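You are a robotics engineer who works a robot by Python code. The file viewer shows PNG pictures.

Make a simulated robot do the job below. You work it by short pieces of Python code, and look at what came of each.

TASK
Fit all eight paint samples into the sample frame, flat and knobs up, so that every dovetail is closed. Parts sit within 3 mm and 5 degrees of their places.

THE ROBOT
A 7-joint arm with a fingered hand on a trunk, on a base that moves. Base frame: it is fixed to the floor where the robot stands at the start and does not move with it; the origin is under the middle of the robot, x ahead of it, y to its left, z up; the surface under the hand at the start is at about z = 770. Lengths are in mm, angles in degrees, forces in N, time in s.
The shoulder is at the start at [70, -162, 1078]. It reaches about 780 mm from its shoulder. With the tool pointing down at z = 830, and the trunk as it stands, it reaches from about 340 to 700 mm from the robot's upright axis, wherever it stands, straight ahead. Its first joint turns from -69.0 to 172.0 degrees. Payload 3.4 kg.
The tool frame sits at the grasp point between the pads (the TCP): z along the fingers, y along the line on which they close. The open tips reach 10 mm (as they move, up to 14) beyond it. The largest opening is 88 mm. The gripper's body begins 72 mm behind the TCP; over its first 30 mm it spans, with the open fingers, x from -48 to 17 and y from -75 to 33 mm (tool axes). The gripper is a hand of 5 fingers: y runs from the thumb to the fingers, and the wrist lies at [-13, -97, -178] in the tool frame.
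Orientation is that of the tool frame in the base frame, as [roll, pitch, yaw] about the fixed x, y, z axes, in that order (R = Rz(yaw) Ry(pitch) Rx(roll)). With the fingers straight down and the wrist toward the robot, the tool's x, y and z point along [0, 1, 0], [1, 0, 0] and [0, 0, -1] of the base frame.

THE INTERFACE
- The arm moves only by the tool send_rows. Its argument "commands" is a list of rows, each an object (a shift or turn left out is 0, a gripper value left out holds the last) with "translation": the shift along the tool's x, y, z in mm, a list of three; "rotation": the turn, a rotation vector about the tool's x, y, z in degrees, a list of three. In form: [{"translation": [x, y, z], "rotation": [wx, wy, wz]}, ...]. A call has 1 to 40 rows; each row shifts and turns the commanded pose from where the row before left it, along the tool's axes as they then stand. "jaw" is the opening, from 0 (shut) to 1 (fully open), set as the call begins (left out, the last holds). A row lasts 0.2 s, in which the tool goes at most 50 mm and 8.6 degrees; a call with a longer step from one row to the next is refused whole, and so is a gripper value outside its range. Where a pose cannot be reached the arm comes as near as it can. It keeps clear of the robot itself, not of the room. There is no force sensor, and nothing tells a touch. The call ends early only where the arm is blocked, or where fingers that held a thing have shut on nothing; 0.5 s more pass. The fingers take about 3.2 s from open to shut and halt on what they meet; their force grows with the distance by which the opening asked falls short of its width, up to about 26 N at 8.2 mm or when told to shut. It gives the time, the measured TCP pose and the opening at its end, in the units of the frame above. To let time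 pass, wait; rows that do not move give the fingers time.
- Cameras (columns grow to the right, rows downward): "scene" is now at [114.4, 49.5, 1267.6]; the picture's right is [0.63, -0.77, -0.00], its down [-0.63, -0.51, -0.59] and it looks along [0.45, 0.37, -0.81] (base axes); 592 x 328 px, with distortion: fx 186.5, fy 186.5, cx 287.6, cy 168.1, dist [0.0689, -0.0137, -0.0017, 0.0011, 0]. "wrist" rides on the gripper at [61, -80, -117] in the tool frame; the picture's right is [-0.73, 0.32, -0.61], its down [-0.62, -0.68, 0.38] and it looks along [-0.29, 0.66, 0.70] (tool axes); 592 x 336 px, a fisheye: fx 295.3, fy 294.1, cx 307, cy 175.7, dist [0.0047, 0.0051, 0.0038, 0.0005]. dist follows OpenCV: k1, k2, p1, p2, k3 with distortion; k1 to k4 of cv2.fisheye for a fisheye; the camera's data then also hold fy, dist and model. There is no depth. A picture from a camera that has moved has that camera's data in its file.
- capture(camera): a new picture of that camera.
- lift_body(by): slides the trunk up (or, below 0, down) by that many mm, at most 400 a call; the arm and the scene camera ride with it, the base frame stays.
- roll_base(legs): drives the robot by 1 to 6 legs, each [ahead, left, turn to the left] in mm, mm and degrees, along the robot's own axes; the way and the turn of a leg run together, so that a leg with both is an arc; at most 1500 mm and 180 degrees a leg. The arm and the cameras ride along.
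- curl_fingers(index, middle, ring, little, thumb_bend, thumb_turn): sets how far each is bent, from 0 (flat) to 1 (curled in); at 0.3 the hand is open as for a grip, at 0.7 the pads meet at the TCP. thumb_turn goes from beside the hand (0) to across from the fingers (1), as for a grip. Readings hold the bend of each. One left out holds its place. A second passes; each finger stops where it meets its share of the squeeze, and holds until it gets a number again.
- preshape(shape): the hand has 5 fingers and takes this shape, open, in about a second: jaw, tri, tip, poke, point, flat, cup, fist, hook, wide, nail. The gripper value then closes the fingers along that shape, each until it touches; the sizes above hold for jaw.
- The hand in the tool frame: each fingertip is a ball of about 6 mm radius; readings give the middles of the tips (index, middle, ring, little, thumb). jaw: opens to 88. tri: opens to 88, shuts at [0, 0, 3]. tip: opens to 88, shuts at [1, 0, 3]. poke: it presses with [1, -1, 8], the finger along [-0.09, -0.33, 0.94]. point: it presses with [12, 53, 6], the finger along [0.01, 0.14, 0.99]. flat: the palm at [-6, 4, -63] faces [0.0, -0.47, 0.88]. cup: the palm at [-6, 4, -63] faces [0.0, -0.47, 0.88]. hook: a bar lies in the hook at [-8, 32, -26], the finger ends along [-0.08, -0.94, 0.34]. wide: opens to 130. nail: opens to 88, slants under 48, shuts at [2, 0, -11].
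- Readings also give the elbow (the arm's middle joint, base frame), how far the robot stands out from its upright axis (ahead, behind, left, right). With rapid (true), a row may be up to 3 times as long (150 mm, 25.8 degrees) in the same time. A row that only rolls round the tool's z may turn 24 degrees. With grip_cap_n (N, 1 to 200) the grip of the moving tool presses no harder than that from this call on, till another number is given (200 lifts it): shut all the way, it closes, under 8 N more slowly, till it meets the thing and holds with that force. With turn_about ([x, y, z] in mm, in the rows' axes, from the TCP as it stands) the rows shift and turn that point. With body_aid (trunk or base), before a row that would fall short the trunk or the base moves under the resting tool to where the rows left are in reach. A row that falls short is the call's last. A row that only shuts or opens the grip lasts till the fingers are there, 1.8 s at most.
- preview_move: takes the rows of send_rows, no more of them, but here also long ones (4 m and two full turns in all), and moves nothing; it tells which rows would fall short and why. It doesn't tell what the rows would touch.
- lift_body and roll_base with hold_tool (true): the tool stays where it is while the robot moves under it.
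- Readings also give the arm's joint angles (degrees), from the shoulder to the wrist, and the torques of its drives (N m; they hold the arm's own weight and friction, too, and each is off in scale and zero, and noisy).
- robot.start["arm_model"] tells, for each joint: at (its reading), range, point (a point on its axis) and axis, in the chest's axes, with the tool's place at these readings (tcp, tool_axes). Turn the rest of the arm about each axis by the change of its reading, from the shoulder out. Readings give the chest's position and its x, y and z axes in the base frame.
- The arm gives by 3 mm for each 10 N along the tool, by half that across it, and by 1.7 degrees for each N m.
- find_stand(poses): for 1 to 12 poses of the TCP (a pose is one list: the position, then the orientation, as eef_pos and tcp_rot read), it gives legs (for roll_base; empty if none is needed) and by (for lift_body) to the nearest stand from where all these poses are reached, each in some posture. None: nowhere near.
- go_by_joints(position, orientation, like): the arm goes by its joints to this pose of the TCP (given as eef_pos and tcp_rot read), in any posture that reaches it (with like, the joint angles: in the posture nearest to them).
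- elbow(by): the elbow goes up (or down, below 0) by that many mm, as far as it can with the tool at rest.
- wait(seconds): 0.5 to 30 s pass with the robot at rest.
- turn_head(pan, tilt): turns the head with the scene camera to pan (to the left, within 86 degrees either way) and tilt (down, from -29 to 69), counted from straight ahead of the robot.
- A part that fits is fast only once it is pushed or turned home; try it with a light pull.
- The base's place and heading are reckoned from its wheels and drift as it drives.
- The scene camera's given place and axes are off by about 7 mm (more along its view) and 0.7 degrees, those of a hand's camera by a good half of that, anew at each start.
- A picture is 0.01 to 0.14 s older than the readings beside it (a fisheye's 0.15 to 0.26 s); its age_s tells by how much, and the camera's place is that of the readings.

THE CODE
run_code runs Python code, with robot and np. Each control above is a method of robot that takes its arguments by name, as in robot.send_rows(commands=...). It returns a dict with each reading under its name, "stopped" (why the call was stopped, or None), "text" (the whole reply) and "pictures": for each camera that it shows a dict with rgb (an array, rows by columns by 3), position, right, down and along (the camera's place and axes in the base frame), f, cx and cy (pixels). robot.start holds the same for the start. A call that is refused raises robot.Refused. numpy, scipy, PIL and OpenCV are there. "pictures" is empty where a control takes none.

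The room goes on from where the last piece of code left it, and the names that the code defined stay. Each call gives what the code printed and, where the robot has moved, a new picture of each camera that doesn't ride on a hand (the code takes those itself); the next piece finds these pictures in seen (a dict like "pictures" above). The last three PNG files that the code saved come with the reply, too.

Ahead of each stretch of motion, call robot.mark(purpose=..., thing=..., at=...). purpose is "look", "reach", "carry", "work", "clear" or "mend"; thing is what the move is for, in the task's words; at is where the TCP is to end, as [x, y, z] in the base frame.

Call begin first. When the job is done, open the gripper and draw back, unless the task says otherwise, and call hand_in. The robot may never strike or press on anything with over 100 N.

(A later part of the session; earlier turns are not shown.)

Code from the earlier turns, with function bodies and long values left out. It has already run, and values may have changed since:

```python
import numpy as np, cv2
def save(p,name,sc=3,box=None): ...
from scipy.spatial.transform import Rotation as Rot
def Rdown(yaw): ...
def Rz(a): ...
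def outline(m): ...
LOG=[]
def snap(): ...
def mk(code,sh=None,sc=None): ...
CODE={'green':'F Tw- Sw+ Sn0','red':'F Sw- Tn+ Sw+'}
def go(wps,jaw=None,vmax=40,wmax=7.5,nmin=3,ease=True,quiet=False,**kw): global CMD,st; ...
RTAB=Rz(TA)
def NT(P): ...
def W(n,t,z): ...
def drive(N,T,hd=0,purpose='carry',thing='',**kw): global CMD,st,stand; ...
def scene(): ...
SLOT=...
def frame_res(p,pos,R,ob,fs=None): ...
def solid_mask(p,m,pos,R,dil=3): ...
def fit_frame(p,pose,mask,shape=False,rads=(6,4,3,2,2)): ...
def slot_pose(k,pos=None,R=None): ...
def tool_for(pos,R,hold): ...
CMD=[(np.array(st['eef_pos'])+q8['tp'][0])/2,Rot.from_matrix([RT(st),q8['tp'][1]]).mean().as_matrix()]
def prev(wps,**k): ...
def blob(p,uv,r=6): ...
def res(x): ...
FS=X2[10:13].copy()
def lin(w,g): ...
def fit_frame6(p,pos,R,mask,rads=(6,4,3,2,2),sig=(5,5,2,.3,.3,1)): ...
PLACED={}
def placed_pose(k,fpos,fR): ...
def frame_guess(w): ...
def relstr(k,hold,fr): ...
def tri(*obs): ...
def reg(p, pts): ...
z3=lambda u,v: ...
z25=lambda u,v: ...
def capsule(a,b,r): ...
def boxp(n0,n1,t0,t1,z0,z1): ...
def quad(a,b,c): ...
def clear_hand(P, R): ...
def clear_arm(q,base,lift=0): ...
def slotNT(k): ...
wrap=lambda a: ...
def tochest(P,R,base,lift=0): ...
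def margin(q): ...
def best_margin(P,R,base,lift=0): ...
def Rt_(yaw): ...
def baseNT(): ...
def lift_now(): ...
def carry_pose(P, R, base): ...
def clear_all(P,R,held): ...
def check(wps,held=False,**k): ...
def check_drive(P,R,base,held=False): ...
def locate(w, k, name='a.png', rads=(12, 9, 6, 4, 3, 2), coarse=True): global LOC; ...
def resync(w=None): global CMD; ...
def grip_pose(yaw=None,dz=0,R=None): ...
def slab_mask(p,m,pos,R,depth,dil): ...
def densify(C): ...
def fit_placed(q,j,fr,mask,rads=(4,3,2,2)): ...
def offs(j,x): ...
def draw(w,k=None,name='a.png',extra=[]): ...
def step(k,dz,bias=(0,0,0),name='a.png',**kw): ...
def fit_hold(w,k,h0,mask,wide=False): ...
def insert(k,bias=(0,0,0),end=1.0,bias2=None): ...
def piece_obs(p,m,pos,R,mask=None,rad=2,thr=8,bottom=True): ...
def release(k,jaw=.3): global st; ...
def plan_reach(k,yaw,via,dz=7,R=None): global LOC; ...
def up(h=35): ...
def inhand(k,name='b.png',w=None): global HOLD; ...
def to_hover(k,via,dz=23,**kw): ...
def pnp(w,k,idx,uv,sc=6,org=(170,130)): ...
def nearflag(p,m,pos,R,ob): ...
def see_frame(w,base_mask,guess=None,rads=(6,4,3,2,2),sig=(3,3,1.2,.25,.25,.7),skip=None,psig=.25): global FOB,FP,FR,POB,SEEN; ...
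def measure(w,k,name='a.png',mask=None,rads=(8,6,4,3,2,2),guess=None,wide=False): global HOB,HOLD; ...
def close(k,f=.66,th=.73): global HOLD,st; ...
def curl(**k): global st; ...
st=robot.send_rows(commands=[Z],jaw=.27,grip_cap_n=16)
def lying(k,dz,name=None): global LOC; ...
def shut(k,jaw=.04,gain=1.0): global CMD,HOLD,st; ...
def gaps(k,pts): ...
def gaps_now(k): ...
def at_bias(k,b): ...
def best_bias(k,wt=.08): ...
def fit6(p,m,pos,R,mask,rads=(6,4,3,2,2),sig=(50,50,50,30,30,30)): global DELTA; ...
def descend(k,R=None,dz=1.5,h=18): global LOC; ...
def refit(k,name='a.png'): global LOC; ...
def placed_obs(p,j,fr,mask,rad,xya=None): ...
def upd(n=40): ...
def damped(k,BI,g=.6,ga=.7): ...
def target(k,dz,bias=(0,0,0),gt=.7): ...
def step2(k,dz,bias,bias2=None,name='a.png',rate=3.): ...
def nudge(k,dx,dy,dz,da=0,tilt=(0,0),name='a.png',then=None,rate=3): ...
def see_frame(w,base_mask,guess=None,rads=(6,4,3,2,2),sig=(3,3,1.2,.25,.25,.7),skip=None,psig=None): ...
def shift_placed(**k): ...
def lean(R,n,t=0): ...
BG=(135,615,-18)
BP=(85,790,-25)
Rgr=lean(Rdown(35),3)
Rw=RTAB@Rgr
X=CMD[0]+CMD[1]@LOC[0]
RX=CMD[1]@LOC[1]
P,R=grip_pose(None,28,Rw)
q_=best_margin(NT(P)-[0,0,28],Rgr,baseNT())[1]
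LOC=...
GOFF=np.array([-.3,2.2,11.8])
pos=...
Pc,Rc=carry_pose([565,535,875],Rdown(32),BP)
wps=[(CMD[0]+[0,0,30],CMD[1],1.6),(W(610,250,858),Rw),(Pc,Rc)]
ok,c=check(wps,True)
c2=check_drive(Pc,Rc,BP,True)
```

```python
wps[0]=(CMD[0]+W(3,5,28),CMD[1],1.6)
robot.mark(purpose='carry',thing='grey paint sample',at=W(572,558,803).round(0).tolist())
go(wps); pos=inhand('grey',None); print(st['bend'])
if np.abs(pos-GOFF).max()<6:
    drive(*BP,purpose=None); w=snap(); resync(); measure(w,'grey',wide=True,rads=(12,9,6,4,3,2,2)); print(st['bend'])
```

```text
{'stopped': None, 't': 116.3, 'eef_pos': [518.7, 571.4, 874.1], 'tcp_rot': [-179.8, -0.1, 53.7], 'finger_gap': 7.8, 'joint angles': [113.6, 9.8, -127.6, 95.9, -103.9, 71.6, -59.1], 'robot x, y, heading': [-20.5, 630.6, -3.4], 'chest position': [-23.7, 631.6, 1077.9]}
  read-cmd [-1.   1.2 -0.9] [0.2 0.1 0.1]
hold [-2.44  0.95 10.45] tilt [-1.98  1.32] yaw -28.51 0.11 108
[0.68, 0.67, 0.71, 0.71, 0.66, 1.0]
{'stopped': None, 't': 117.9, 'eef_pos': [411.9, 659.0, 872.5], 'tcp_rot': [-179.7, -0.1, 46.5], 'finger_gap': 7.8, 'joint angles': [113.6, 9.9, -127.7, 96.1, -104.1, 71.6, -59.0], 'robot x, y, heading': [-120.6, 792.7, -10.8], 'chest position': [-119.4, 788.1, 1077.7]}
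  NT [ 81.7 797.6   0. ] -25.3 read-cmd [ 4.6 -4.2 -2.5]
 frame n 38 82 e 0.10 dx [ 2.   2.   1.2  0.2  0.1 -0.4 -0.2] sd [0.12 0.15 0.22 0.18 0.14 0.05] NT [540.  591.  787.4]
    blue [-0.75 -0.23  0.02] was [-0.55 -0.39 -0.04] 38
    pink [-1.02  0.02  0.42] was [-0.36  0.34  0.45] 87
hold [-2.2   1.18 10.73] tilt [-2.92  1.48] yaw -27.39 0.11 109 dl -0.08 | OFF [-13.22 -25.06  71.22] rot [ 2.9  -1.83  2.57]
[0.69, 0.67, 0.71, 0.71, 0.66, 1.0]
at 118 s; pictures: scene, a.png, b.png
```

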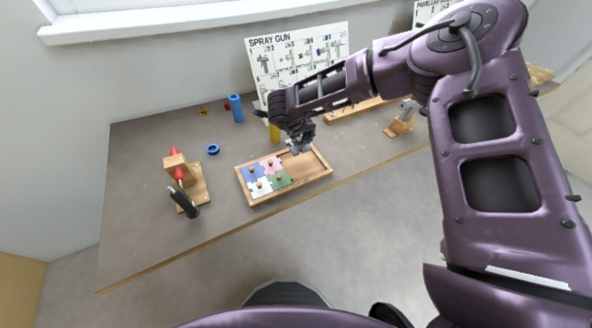

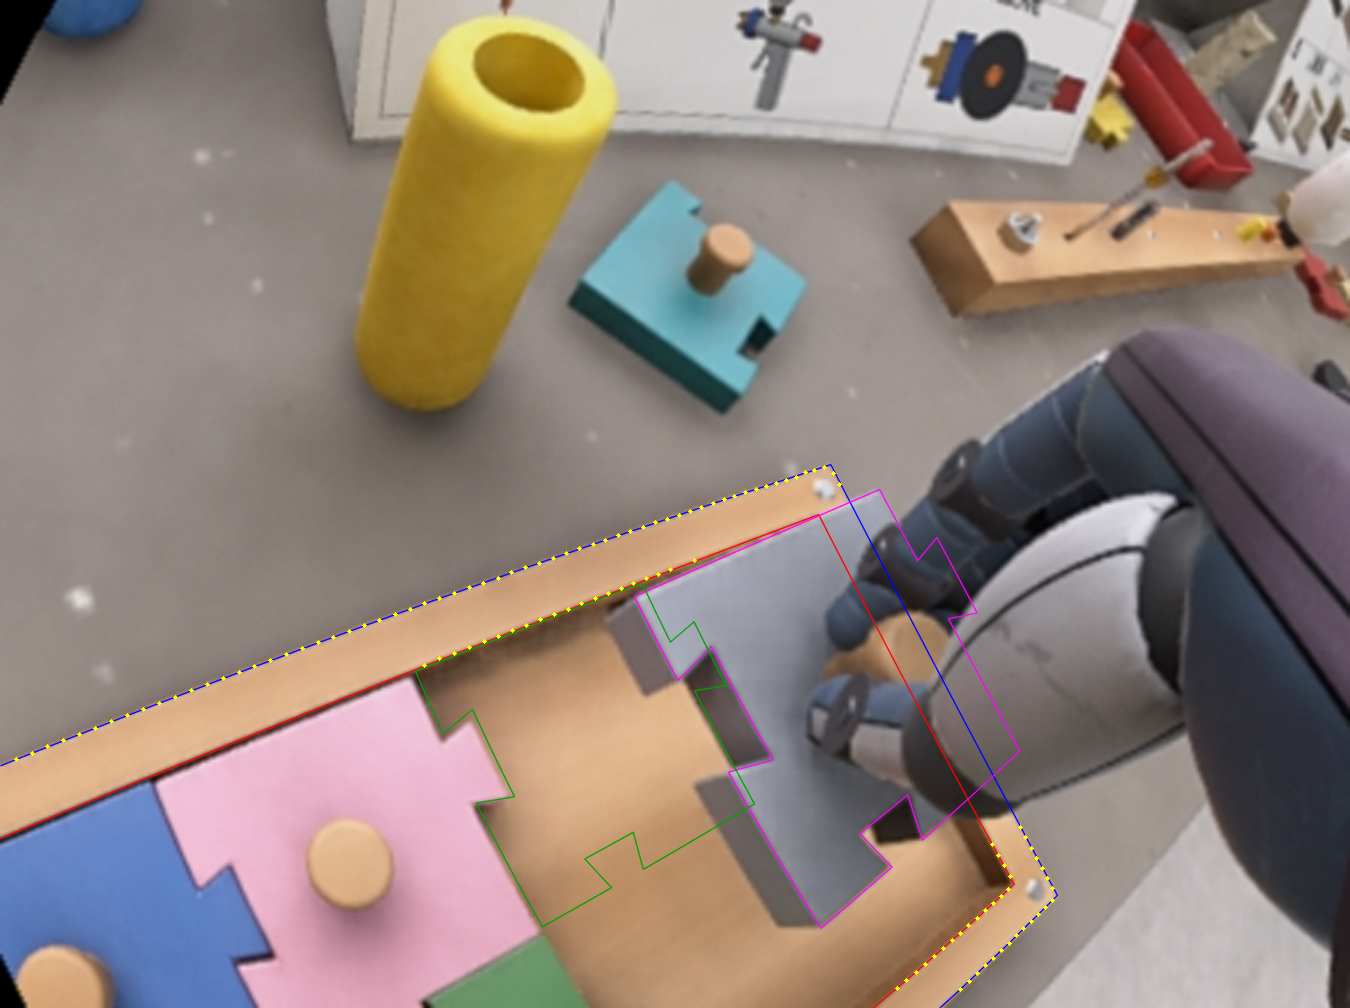

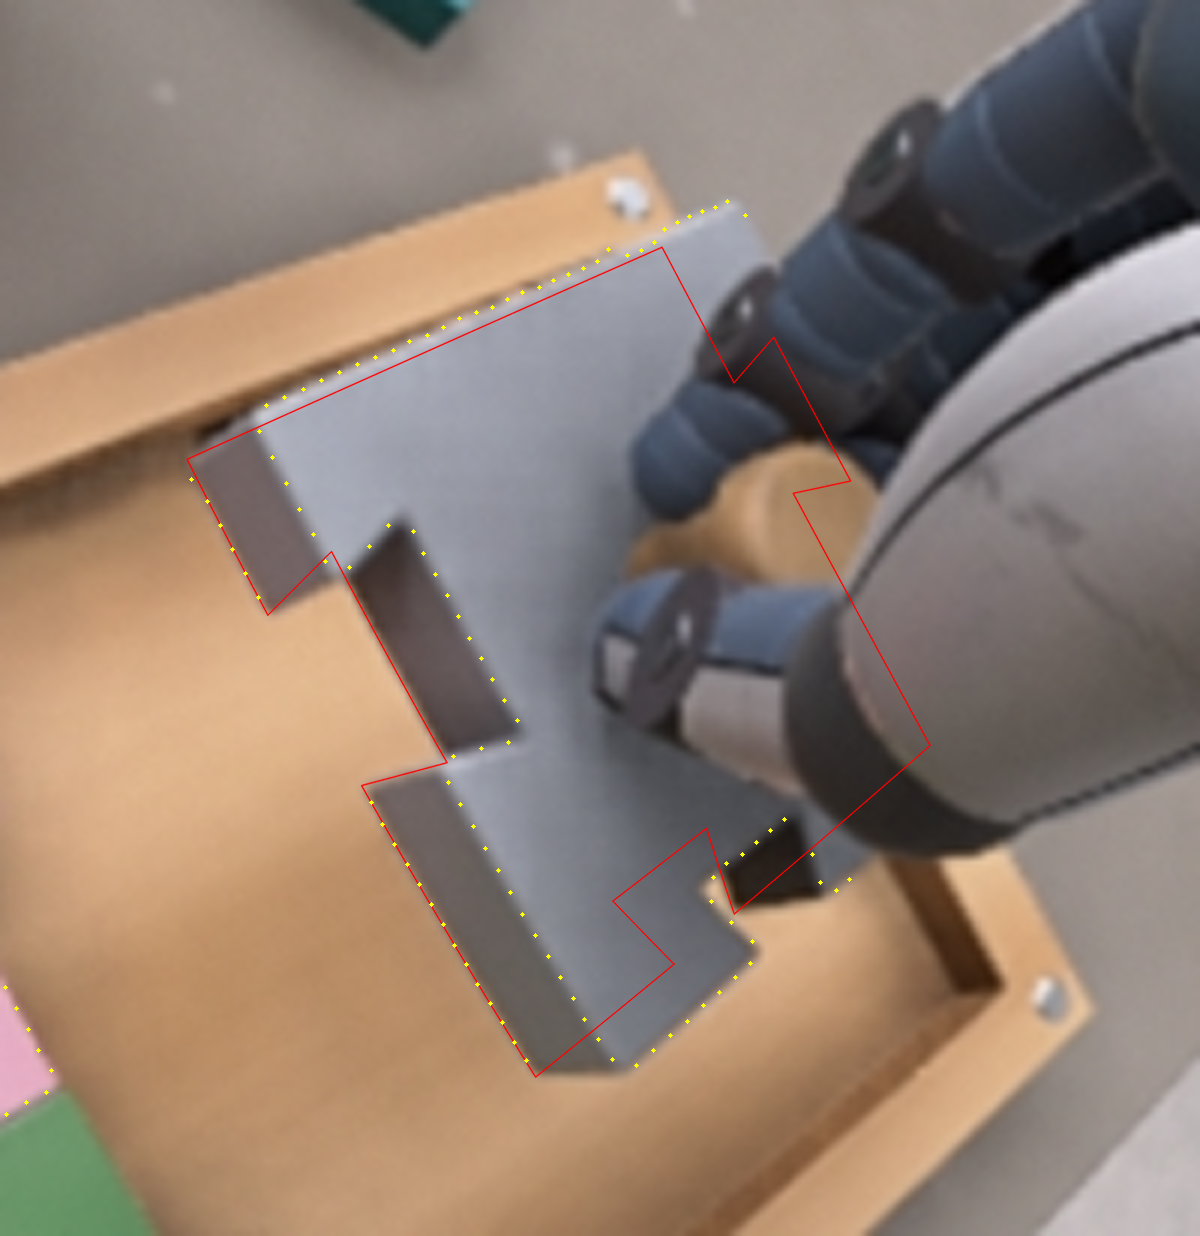

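```python
upd(); wT=LOG[-1]; BI=best_bias('grey',.03)
def hover(k,BI,dz=18.5,via=[]):
    P0,R0_=CMD[0].copy(),CMD[1].copy(); a=target(k,dz+22,BI,1); b=target(k,dz,BI,1)
    robot.mark(purpose='carry',thing=k+' paint sample',at=(b[0]-[0,0,dz]).round(1).tolist())
    go(via+[a,b+(1.3,)],vmax=30)
    g=(CMD[1].T@(P0+R0_@FR[0]-CMD[0]),CMD[1].T@R0_@FR[1]); w=snap(); g2=frame_guess(w); g=((g[0]+g2[0])/2,Rot.from_matrix([g[1],g2[1]]).mean().as_matrix())
    r=measure(w,k,guess=g,wide=True); gaps_now(k); return r
hover('grey',BI);
```

```text
bias [-0.54  0.12  0.42] {'wall': 1.21, 'pink': 1.21}
{'stopped': None, 't': 119.2, 'eef_pos': [415.5, 690.0, 821.4], 'tcp_rot': [178.7, 2.8, 44.3], 'finger_gap': 7.3, 'joint angles': [105.8, 1.1, -129.5, 87.3, -105.0, 73.9, -55.6], 'robot x, y, heading': [-120.6, 792.8, -10.8], 'chest position': [-120.9, 789.0, 1078.1]}
  read-cmd [-1.1  2.2  1.7] [ 0.07 -0.01  0.01]
 frame n 45 83 e 0.07 dx [ 0.7 -2.1  0.6  0.  -0.1  0.  -0.2] sd [0.09 0.15 0.18 0.18 0.13 0.05] NT [539.4 593.3 787.9]
    blue [-0.82 -0.37  0.02] was [-0.55 -0.39 -0.04] 34
    pink [-1.16 -0.08  0.32] was [-1.02  0.02  0.42] 76
hold [-2.48  1.3  10.81] tilt [-1.95  0.74] yaw -27.20 0.13 89 dl 0.02 | OFF [-0.48 -2.21 19.01] rot [-0.99  0.45  0.56]
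  gaps {'wall': 1.17, 'pink': 0.41} bottom z over neighbours 4.3..5.9
at 119 s; pictures: scene, a.png, b.png
```

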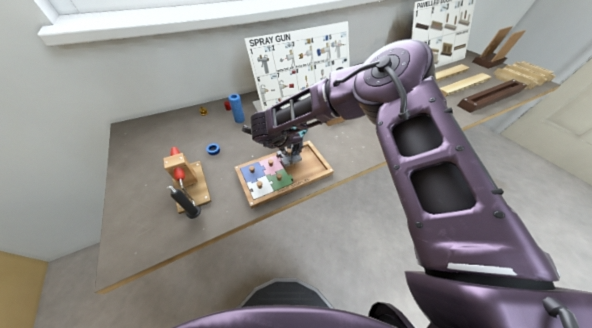

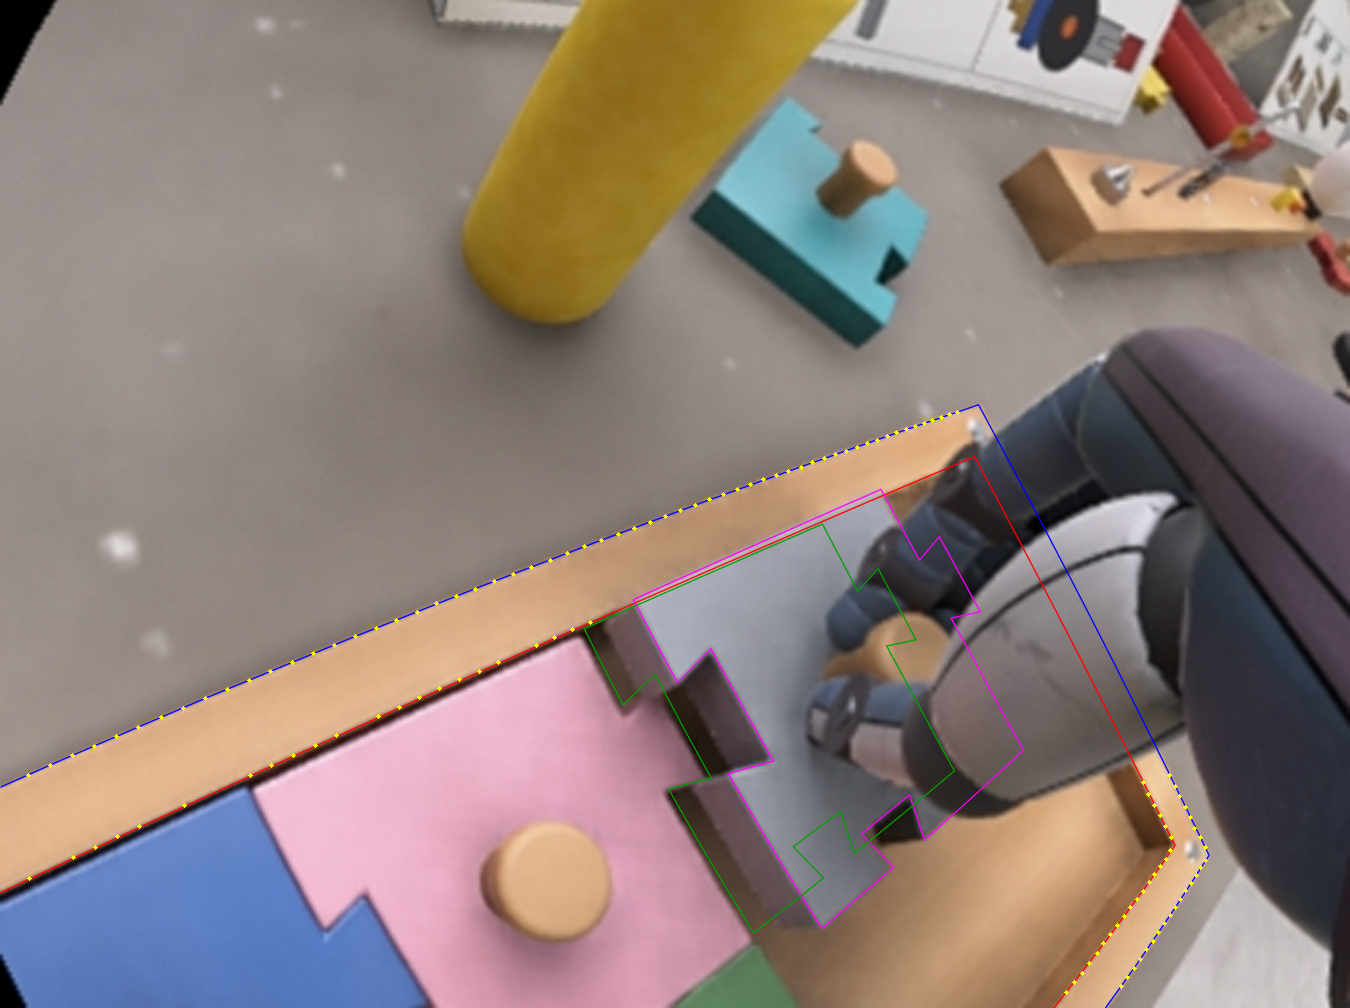

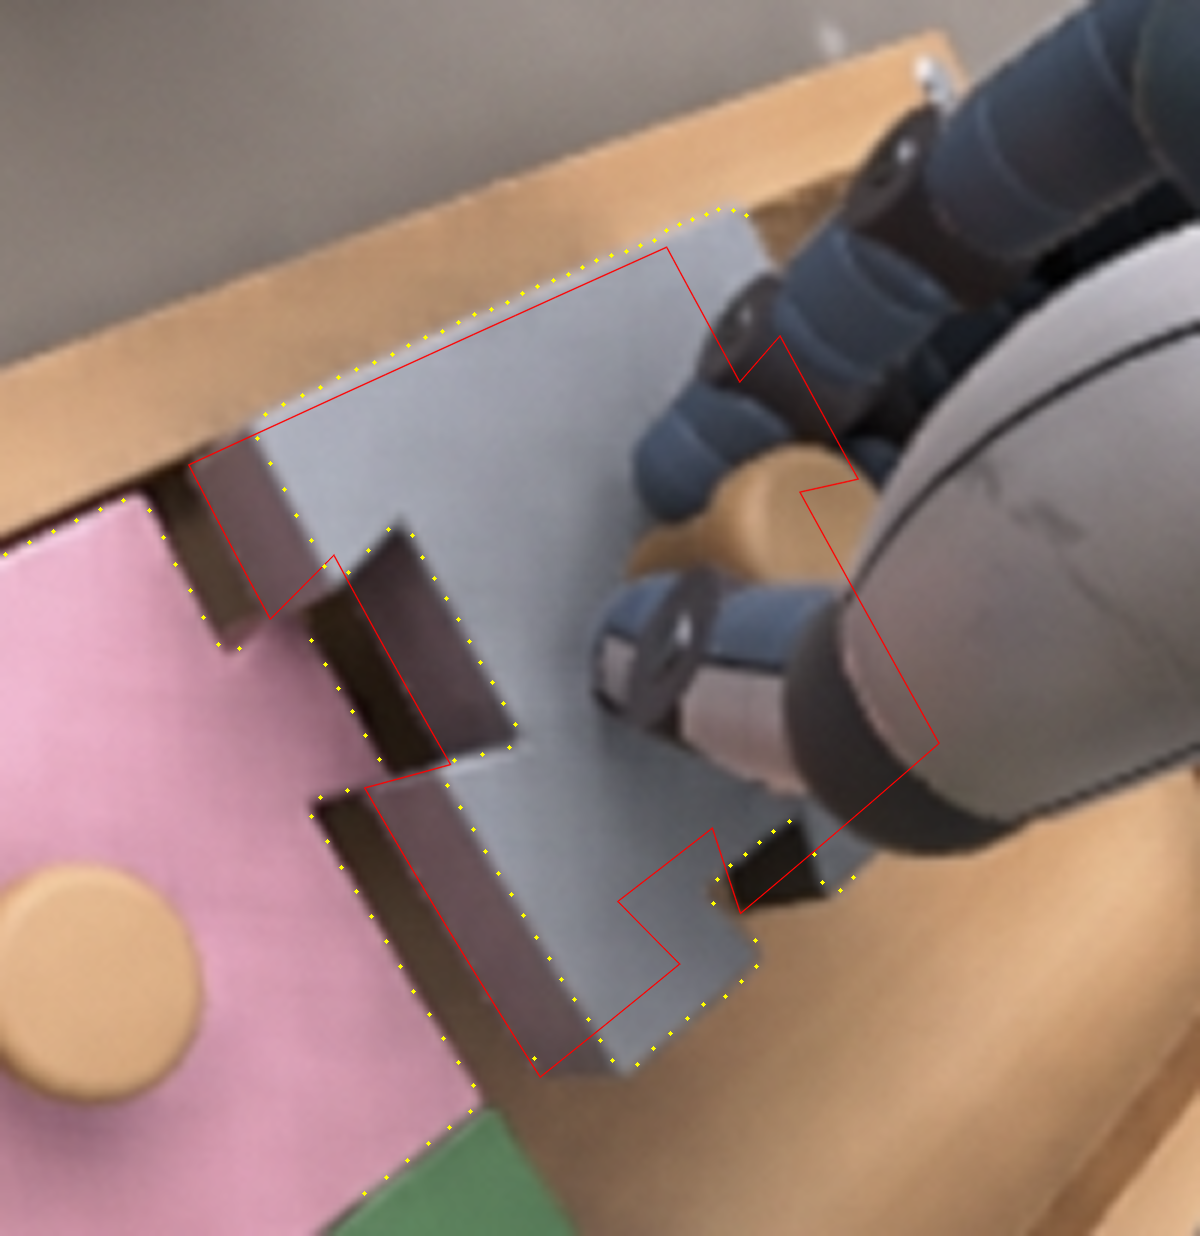

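```python
def gaps(k,pts):
    g={'wall':min((FS[0]-np.abs(pts[:,0])).min(),(FS[1]-np.abs(pts[:,1])).min())}
    for j,(x,y,a) in PLACED.items():
        if j==k or abs(SLOT[j][1]-SLOT[k][1])>1.1: continue
        C=(outline(mk(CODE[j]))@Rz(a)[:2,:2].T+[x,y]).astype(np.float32); Pf=pts[:,:2].astype(np.float32)
        g[j]=min([-cv2.pointPolygonTest(C,(float(u),float(v)),True) for u,v in Pf]+[-cv2.pointPolygonTest(Pf,(float(u),float(v)),True) for u,v in C])
    return g
upd(); BI=best_bias('grey',.03); BI=(BI[0],BI[1]-.4,BI[2])
DPRI=(-.05,.1); BOTTOM=False
d,a=step2('grey',15.3,damped('grey',BI,.8))
if gaps_now('grey')>.55:
    d,a=step2('grey',10.5,damped('grey',BI,.5,.5))
```

```text
bias [-0.63 -0.17  0.66] {'wall': 1.16, 'green': 1.16, 'pink': 1.16}
 frame n 49 78 e 0.07 dx [-0.  -0.8 -0.6  0.1 -0.  -0.1 -0.2] sd [0.09 0.14 0.17 0.18 0.12 0.04] NT [539.  594.6 789.8]
    green [-0.31 -0.97  0.28] was [-0.11 -1.03  0.34] 8
    blue [-0.84 -0.45  0.03] was [-0.55 -0.39 -0.04] 34
    pink [-1.18 -0.17  0.3 ] was [-1.16 -0.08  0.32] 77
hold [-2.46  1.32 10.89] tilt [-1.96  0.67] yaw -27.16 0.13 88 dl -0.05 | OFF [-0.18 -1.37 15.  ] rot [-0.51  0.17  0.62]
  gaps {'wall': 0.77, 'green': 2.53, 'pink': 0.42} bottom z over neighbours 0.7..1.5
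   120.2 [0.69, 0.67, 0.71, 0.71, 0.66, 1.0] [12.78, 1.62, 3.3, -2.46, -0.53, 0.31, 0.01] [-2.   1.8  1.4]
  gaps {'wall': 0.77, 'green': 2.53, 'pink': 0.42} bottom z over neighbours 0.7..1.5
at 120 s; pictures: scene, a.png, b.png
```

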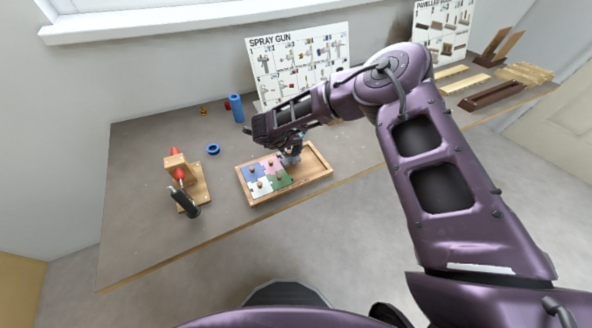

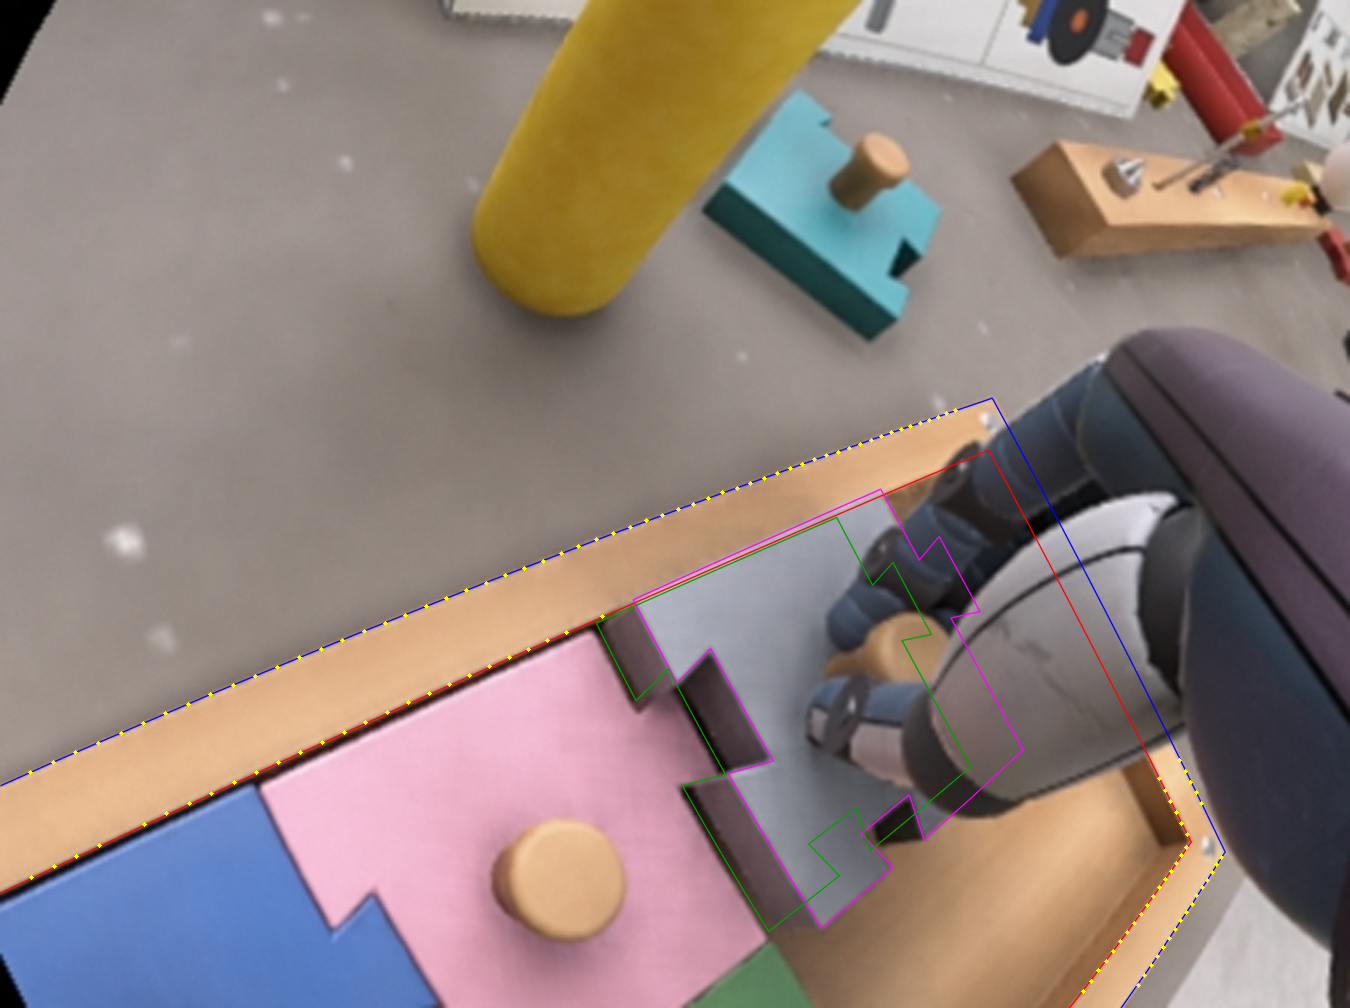

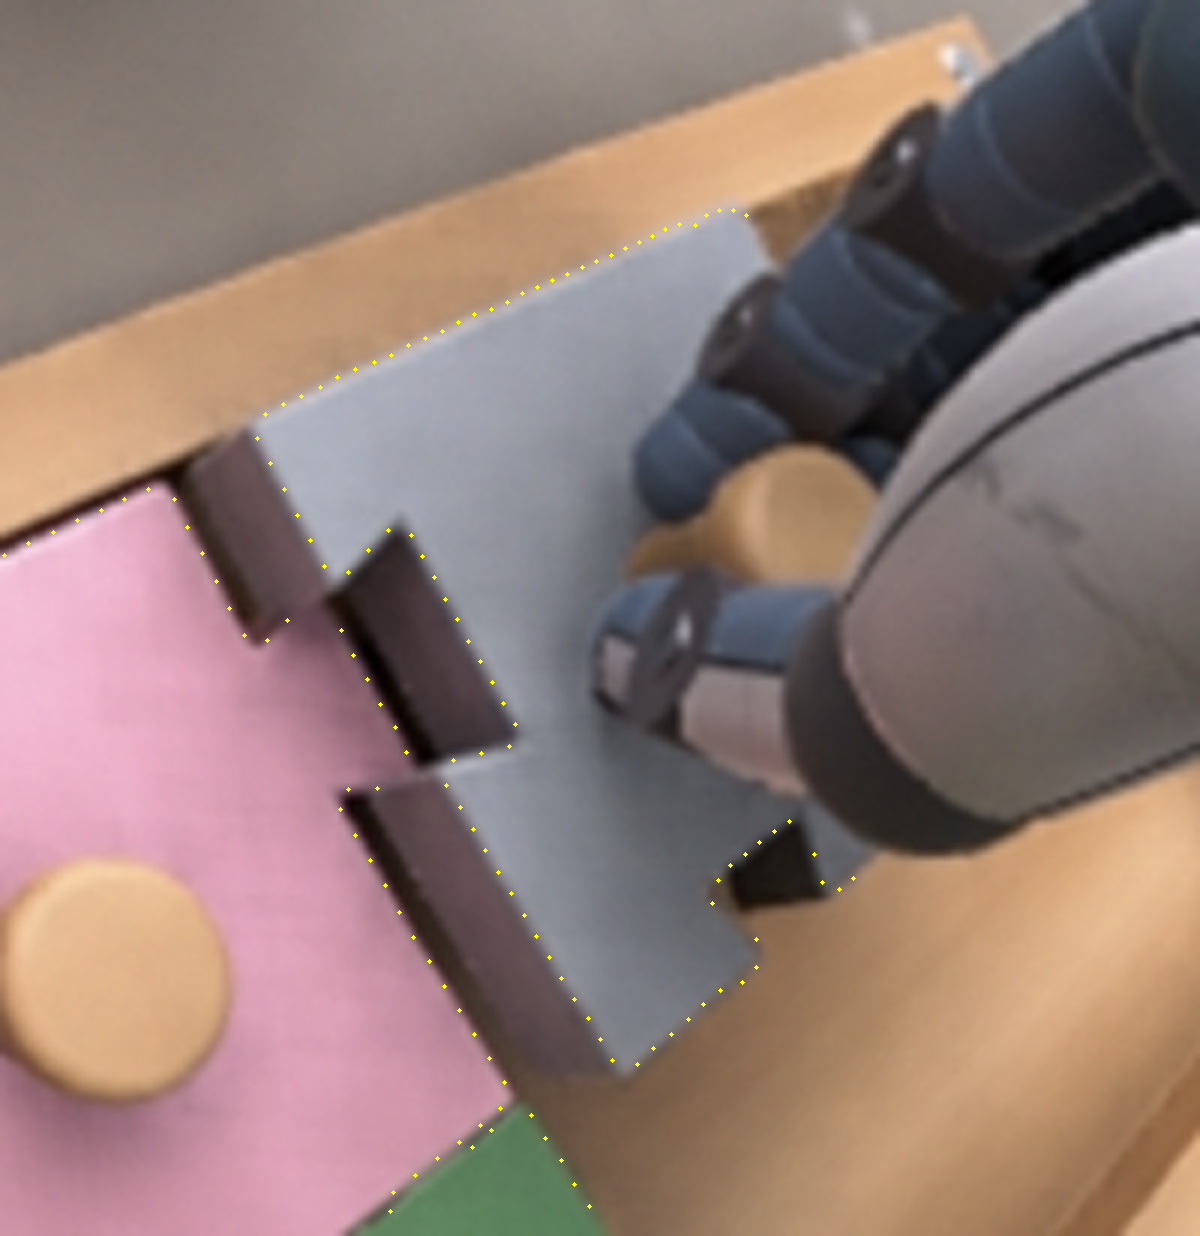

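```python
import inspect
print(PLACED); print(damped('grey',BI,.7,.5))
d,a=step2('grey',10.5,damped('grey',BI,.7,.5))
```

```text
{'green': (np.float64(-32.91479500619839), np.float64(31.768381630660567), np.float64(180.3414510031831)), 'white': (np.float64(-33.02832881000175), np.float64(97.26301032244488), np.float64(179.73524896884953)), 'blue': (np.float64(32.25349254397188), np.float64(98.01227628711413), np.float64(-0.03766589675387266)), 'pink': (np.float64(31.635489440289113), np.float64(32.722154188427176), np.float64(0.3218719357957202))}
(np.float64(-0.4946171241460959), np.float64(-0.810511478254166), np.float64(0.6430509244647294))
 frame n 49 71 e 0.07 dx [ 0.4  0.7  0.1  0.  -0.2  0.  -0.2] sd [0.09 0.15 0.17 0.18 0.13 0.05] NT [540.2 595.  787.3]
    blue [-0.86 -0.4   0.04] was [-0.55 -0.39 -0.04] 35
    pink [-1.21 -0.1   0.29] was [-1.16 -0.08  0.32] 76
hold [-2.54  1.49 11.36] tilt [-1.27  1.08] yaw -26.89 0.11 89 dl -0.06 | OFF [-0.95 -0.16  9.59] rot [0.03 0.77 0.9 ]
  gaps {'wall': 1.54, 'green': 1.23, 'pink': 0.57} bottom z over neighbours -4.8..-3.9
   121.3 [0.68, 0.67, 0.71, 0.71, 0.66, 1.0] [13.15, -0.05, 3.36, -2.32, -0.45, 0.37, 0.02] [-1.2  1.2  0.7]
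at 121 s; pictures: scene, a.png, b.png
```

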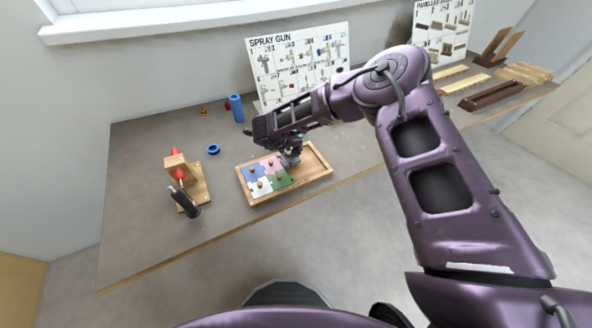

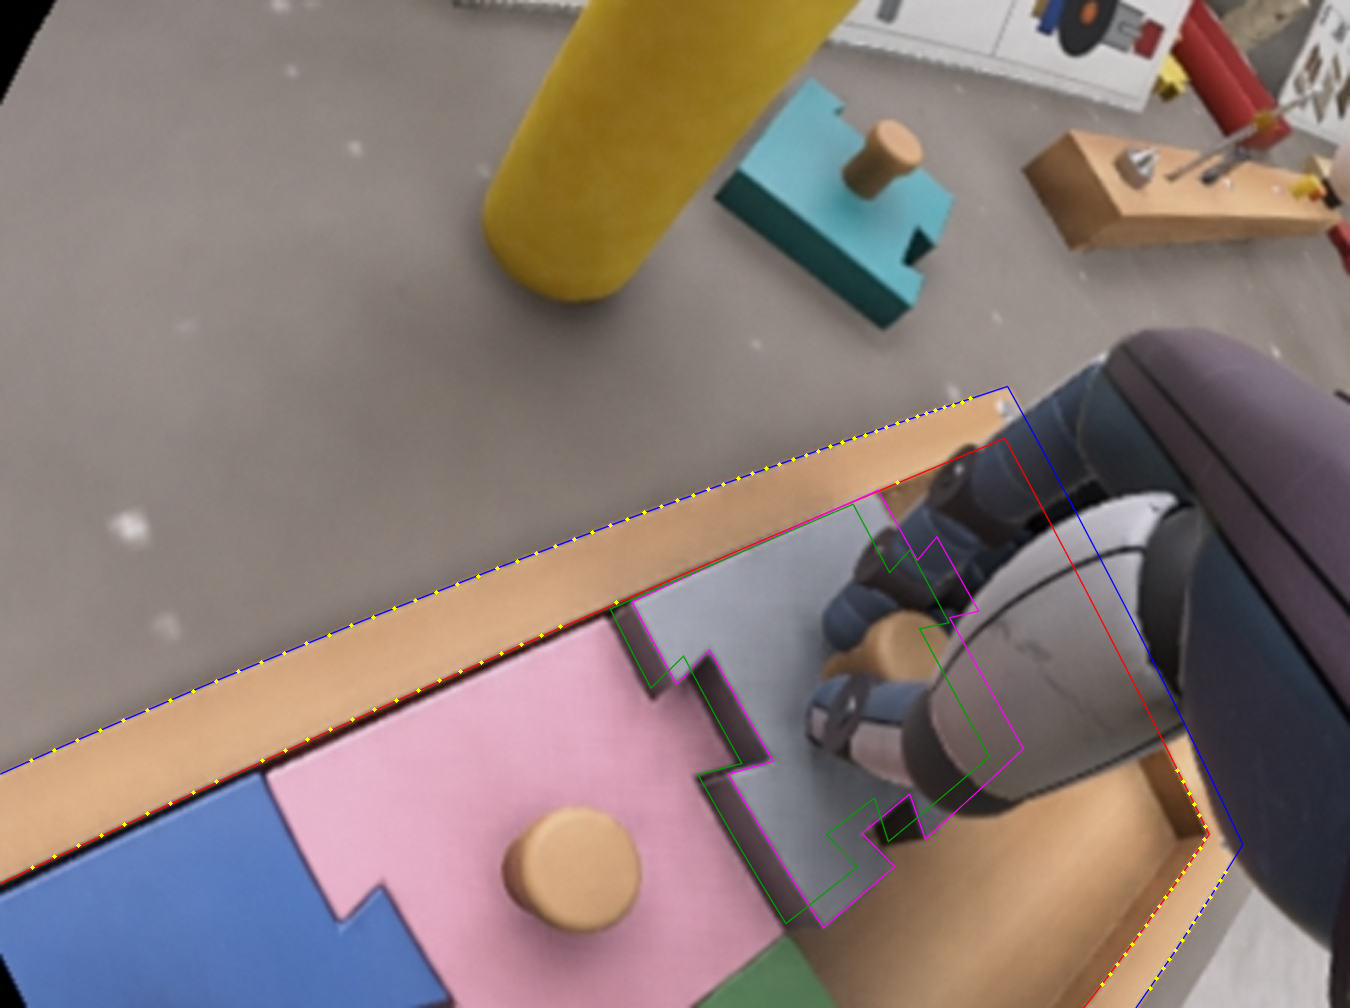

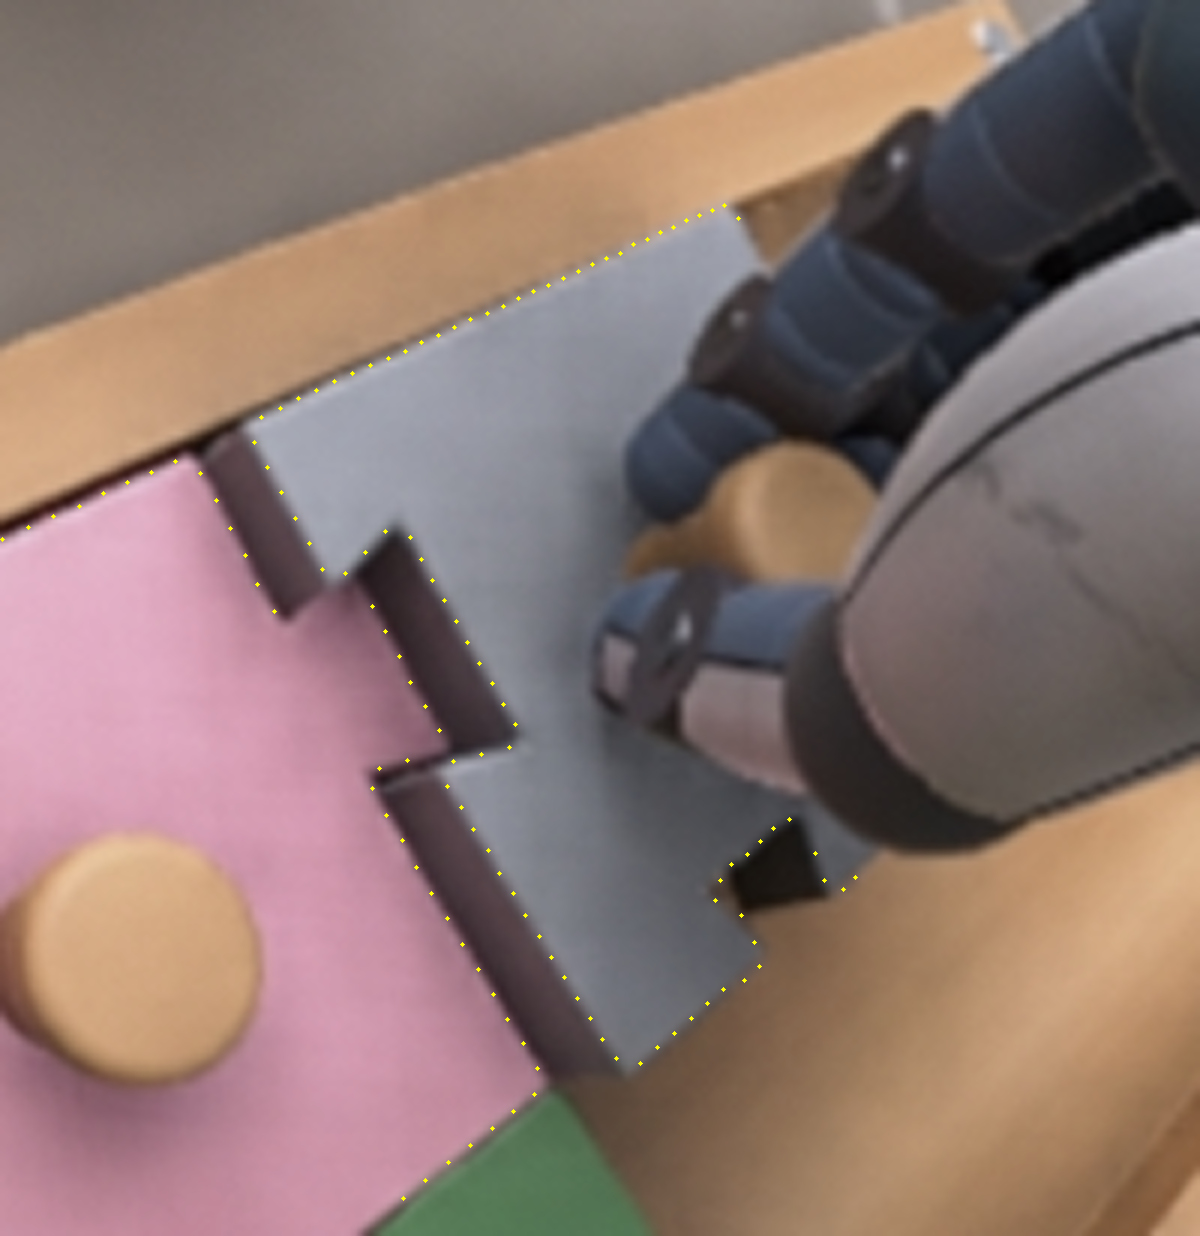

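```python
d,a=step2('grey',1.1,(-.85,-.1,.7),(-.55,.35,.3),rate=4)
```

```text
frame n 43 67 e 0.09 dx [ 1.  -2.6  0.9  0.1  0.1 -0.  -0.2] sd [0.12 0.26 0.23 0.2  0.16 0.05] NT [539.1 596.2 787.3]
    blue [-0.81 -0.33  0.03] was [-0.55 -0.39 -0.04] 16
    pink [-1.17 -0.19  0.4 ] was [-1.16 -0.08  0.32] 49
hold [-2.18  1.43 11.34] tilt [-2.03  1.82] yaw -26.83 0.12 89 dl -0.08 | OFF [-0.34 -2.8   2.03] rot [ 0.7  -0.08  0.44]
  gaps {'wall': 0.98, 'green': 3.53, 'pink': 0.15} bottom z over neighbours -12.4..-11.4
   122.5 [0.69, 0.67, 0.71, 0.71, 0.66, 1.0] [13.18, 0.47, 3.24, -2.73, -0.45, 0.4, 0.0] [-1.9  1.6  2. ]
at 123 s; pictures: scene, a.png, b.png
```

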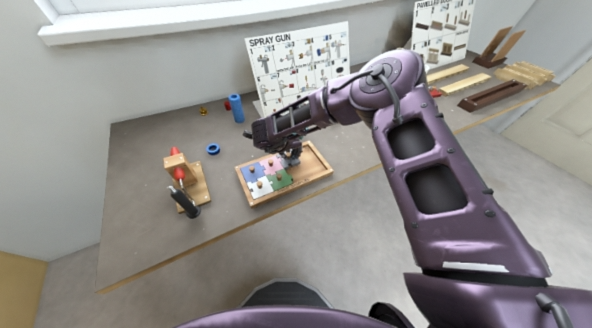

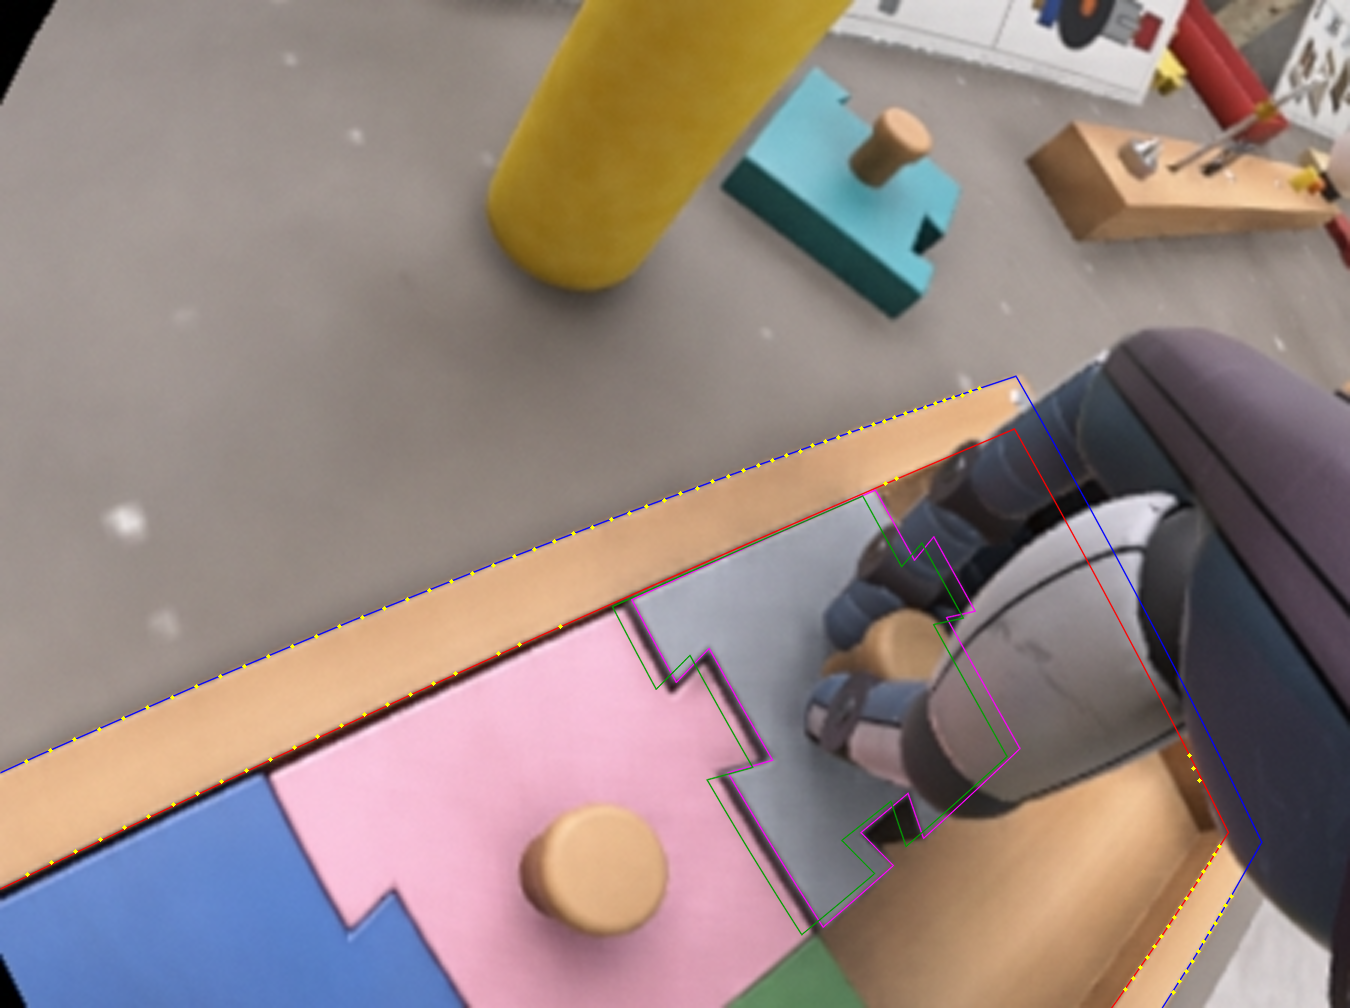

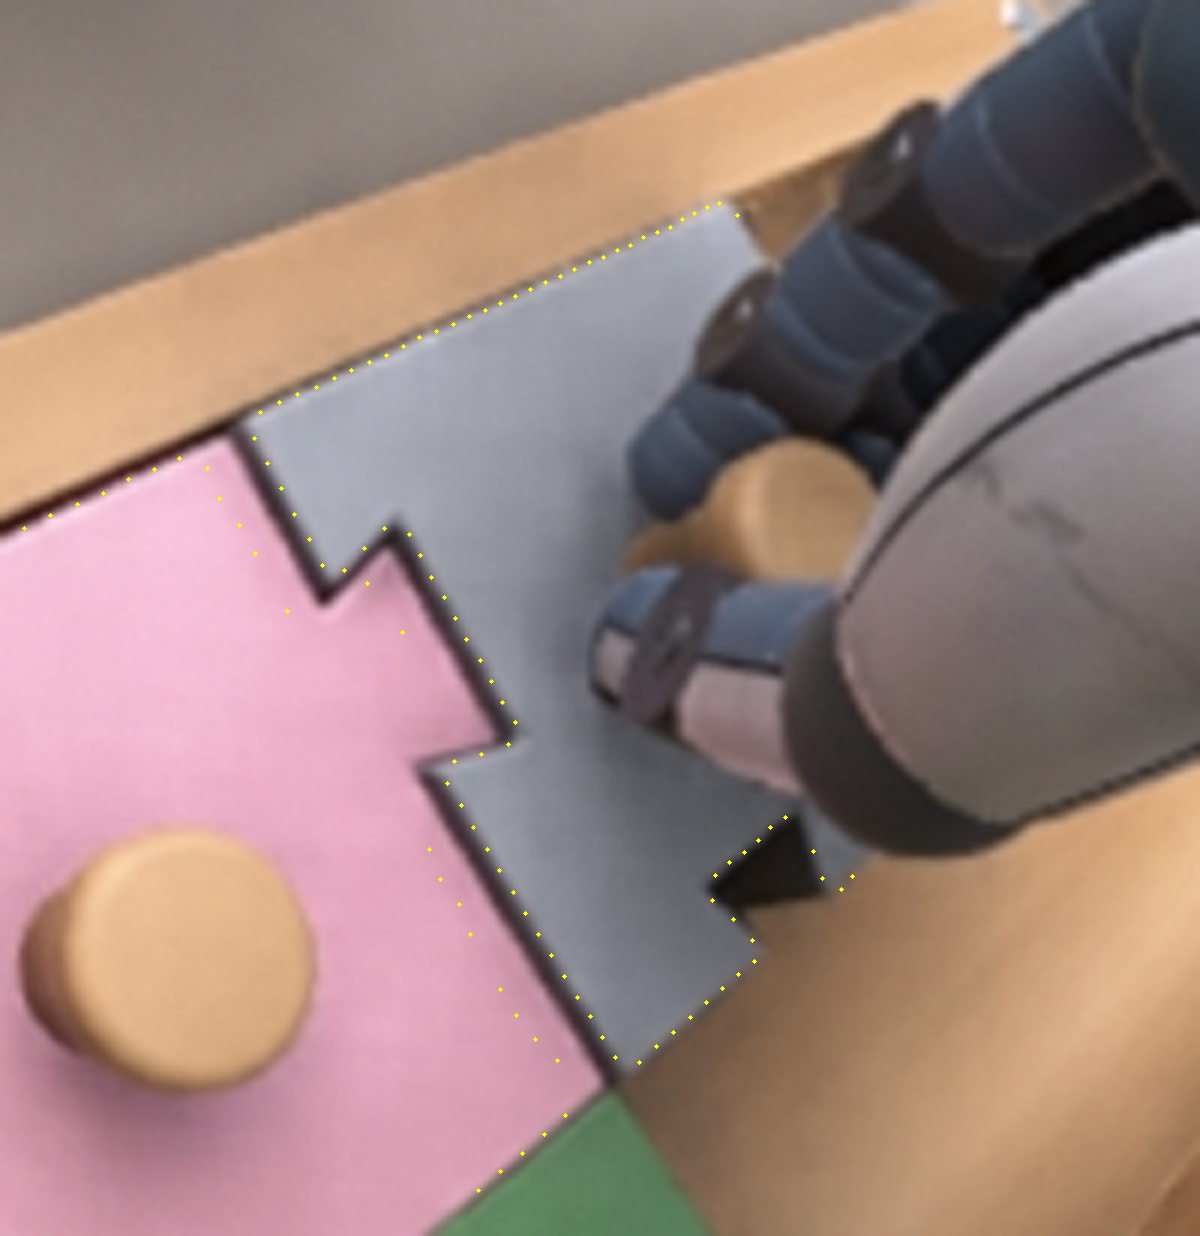

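```python
w=snap()
g=(FR[0]+FR[1]@np.array([0.1,-3.2,0.6]),FR[1])
d,a=measure(w,'grey',guess=g,rads=(4,3,2,2)); gaps_now('grey')
```

```text
frame n 43 68 e 0.08 dx [-0.1  0.1  0.6  0.  -0.  -0.  -0.2] sd [0.09 0.15 0.18 0.2  0.15 0.05] NT [539.2 592.9 787.2]
    green [-0.44 -0.9   0.29] was [-0.11 -1.03  0.34] 12
    blue [-0.81 -0.44  0.06] was [-0.55 -0.39 -0.04] 33
    pink [-1.14 -0.16  0.36] was [-1.16 -0.08  0.32] 49
hold [-2.18  1.43 11.33] tilt [-2.01  1.8 ] yaw -26.84 0.11 89 dl -0.08 | OFF [-0.35  0.53  2.08] rot [ 0.68 -0.12  0.43]
  gaps {'wall': 0.98, 'green': 0.77, 'pink': 0.51} bottom z over neighbours -12.3..-11.4
at 123 s; pictures: a.png, b.png
```

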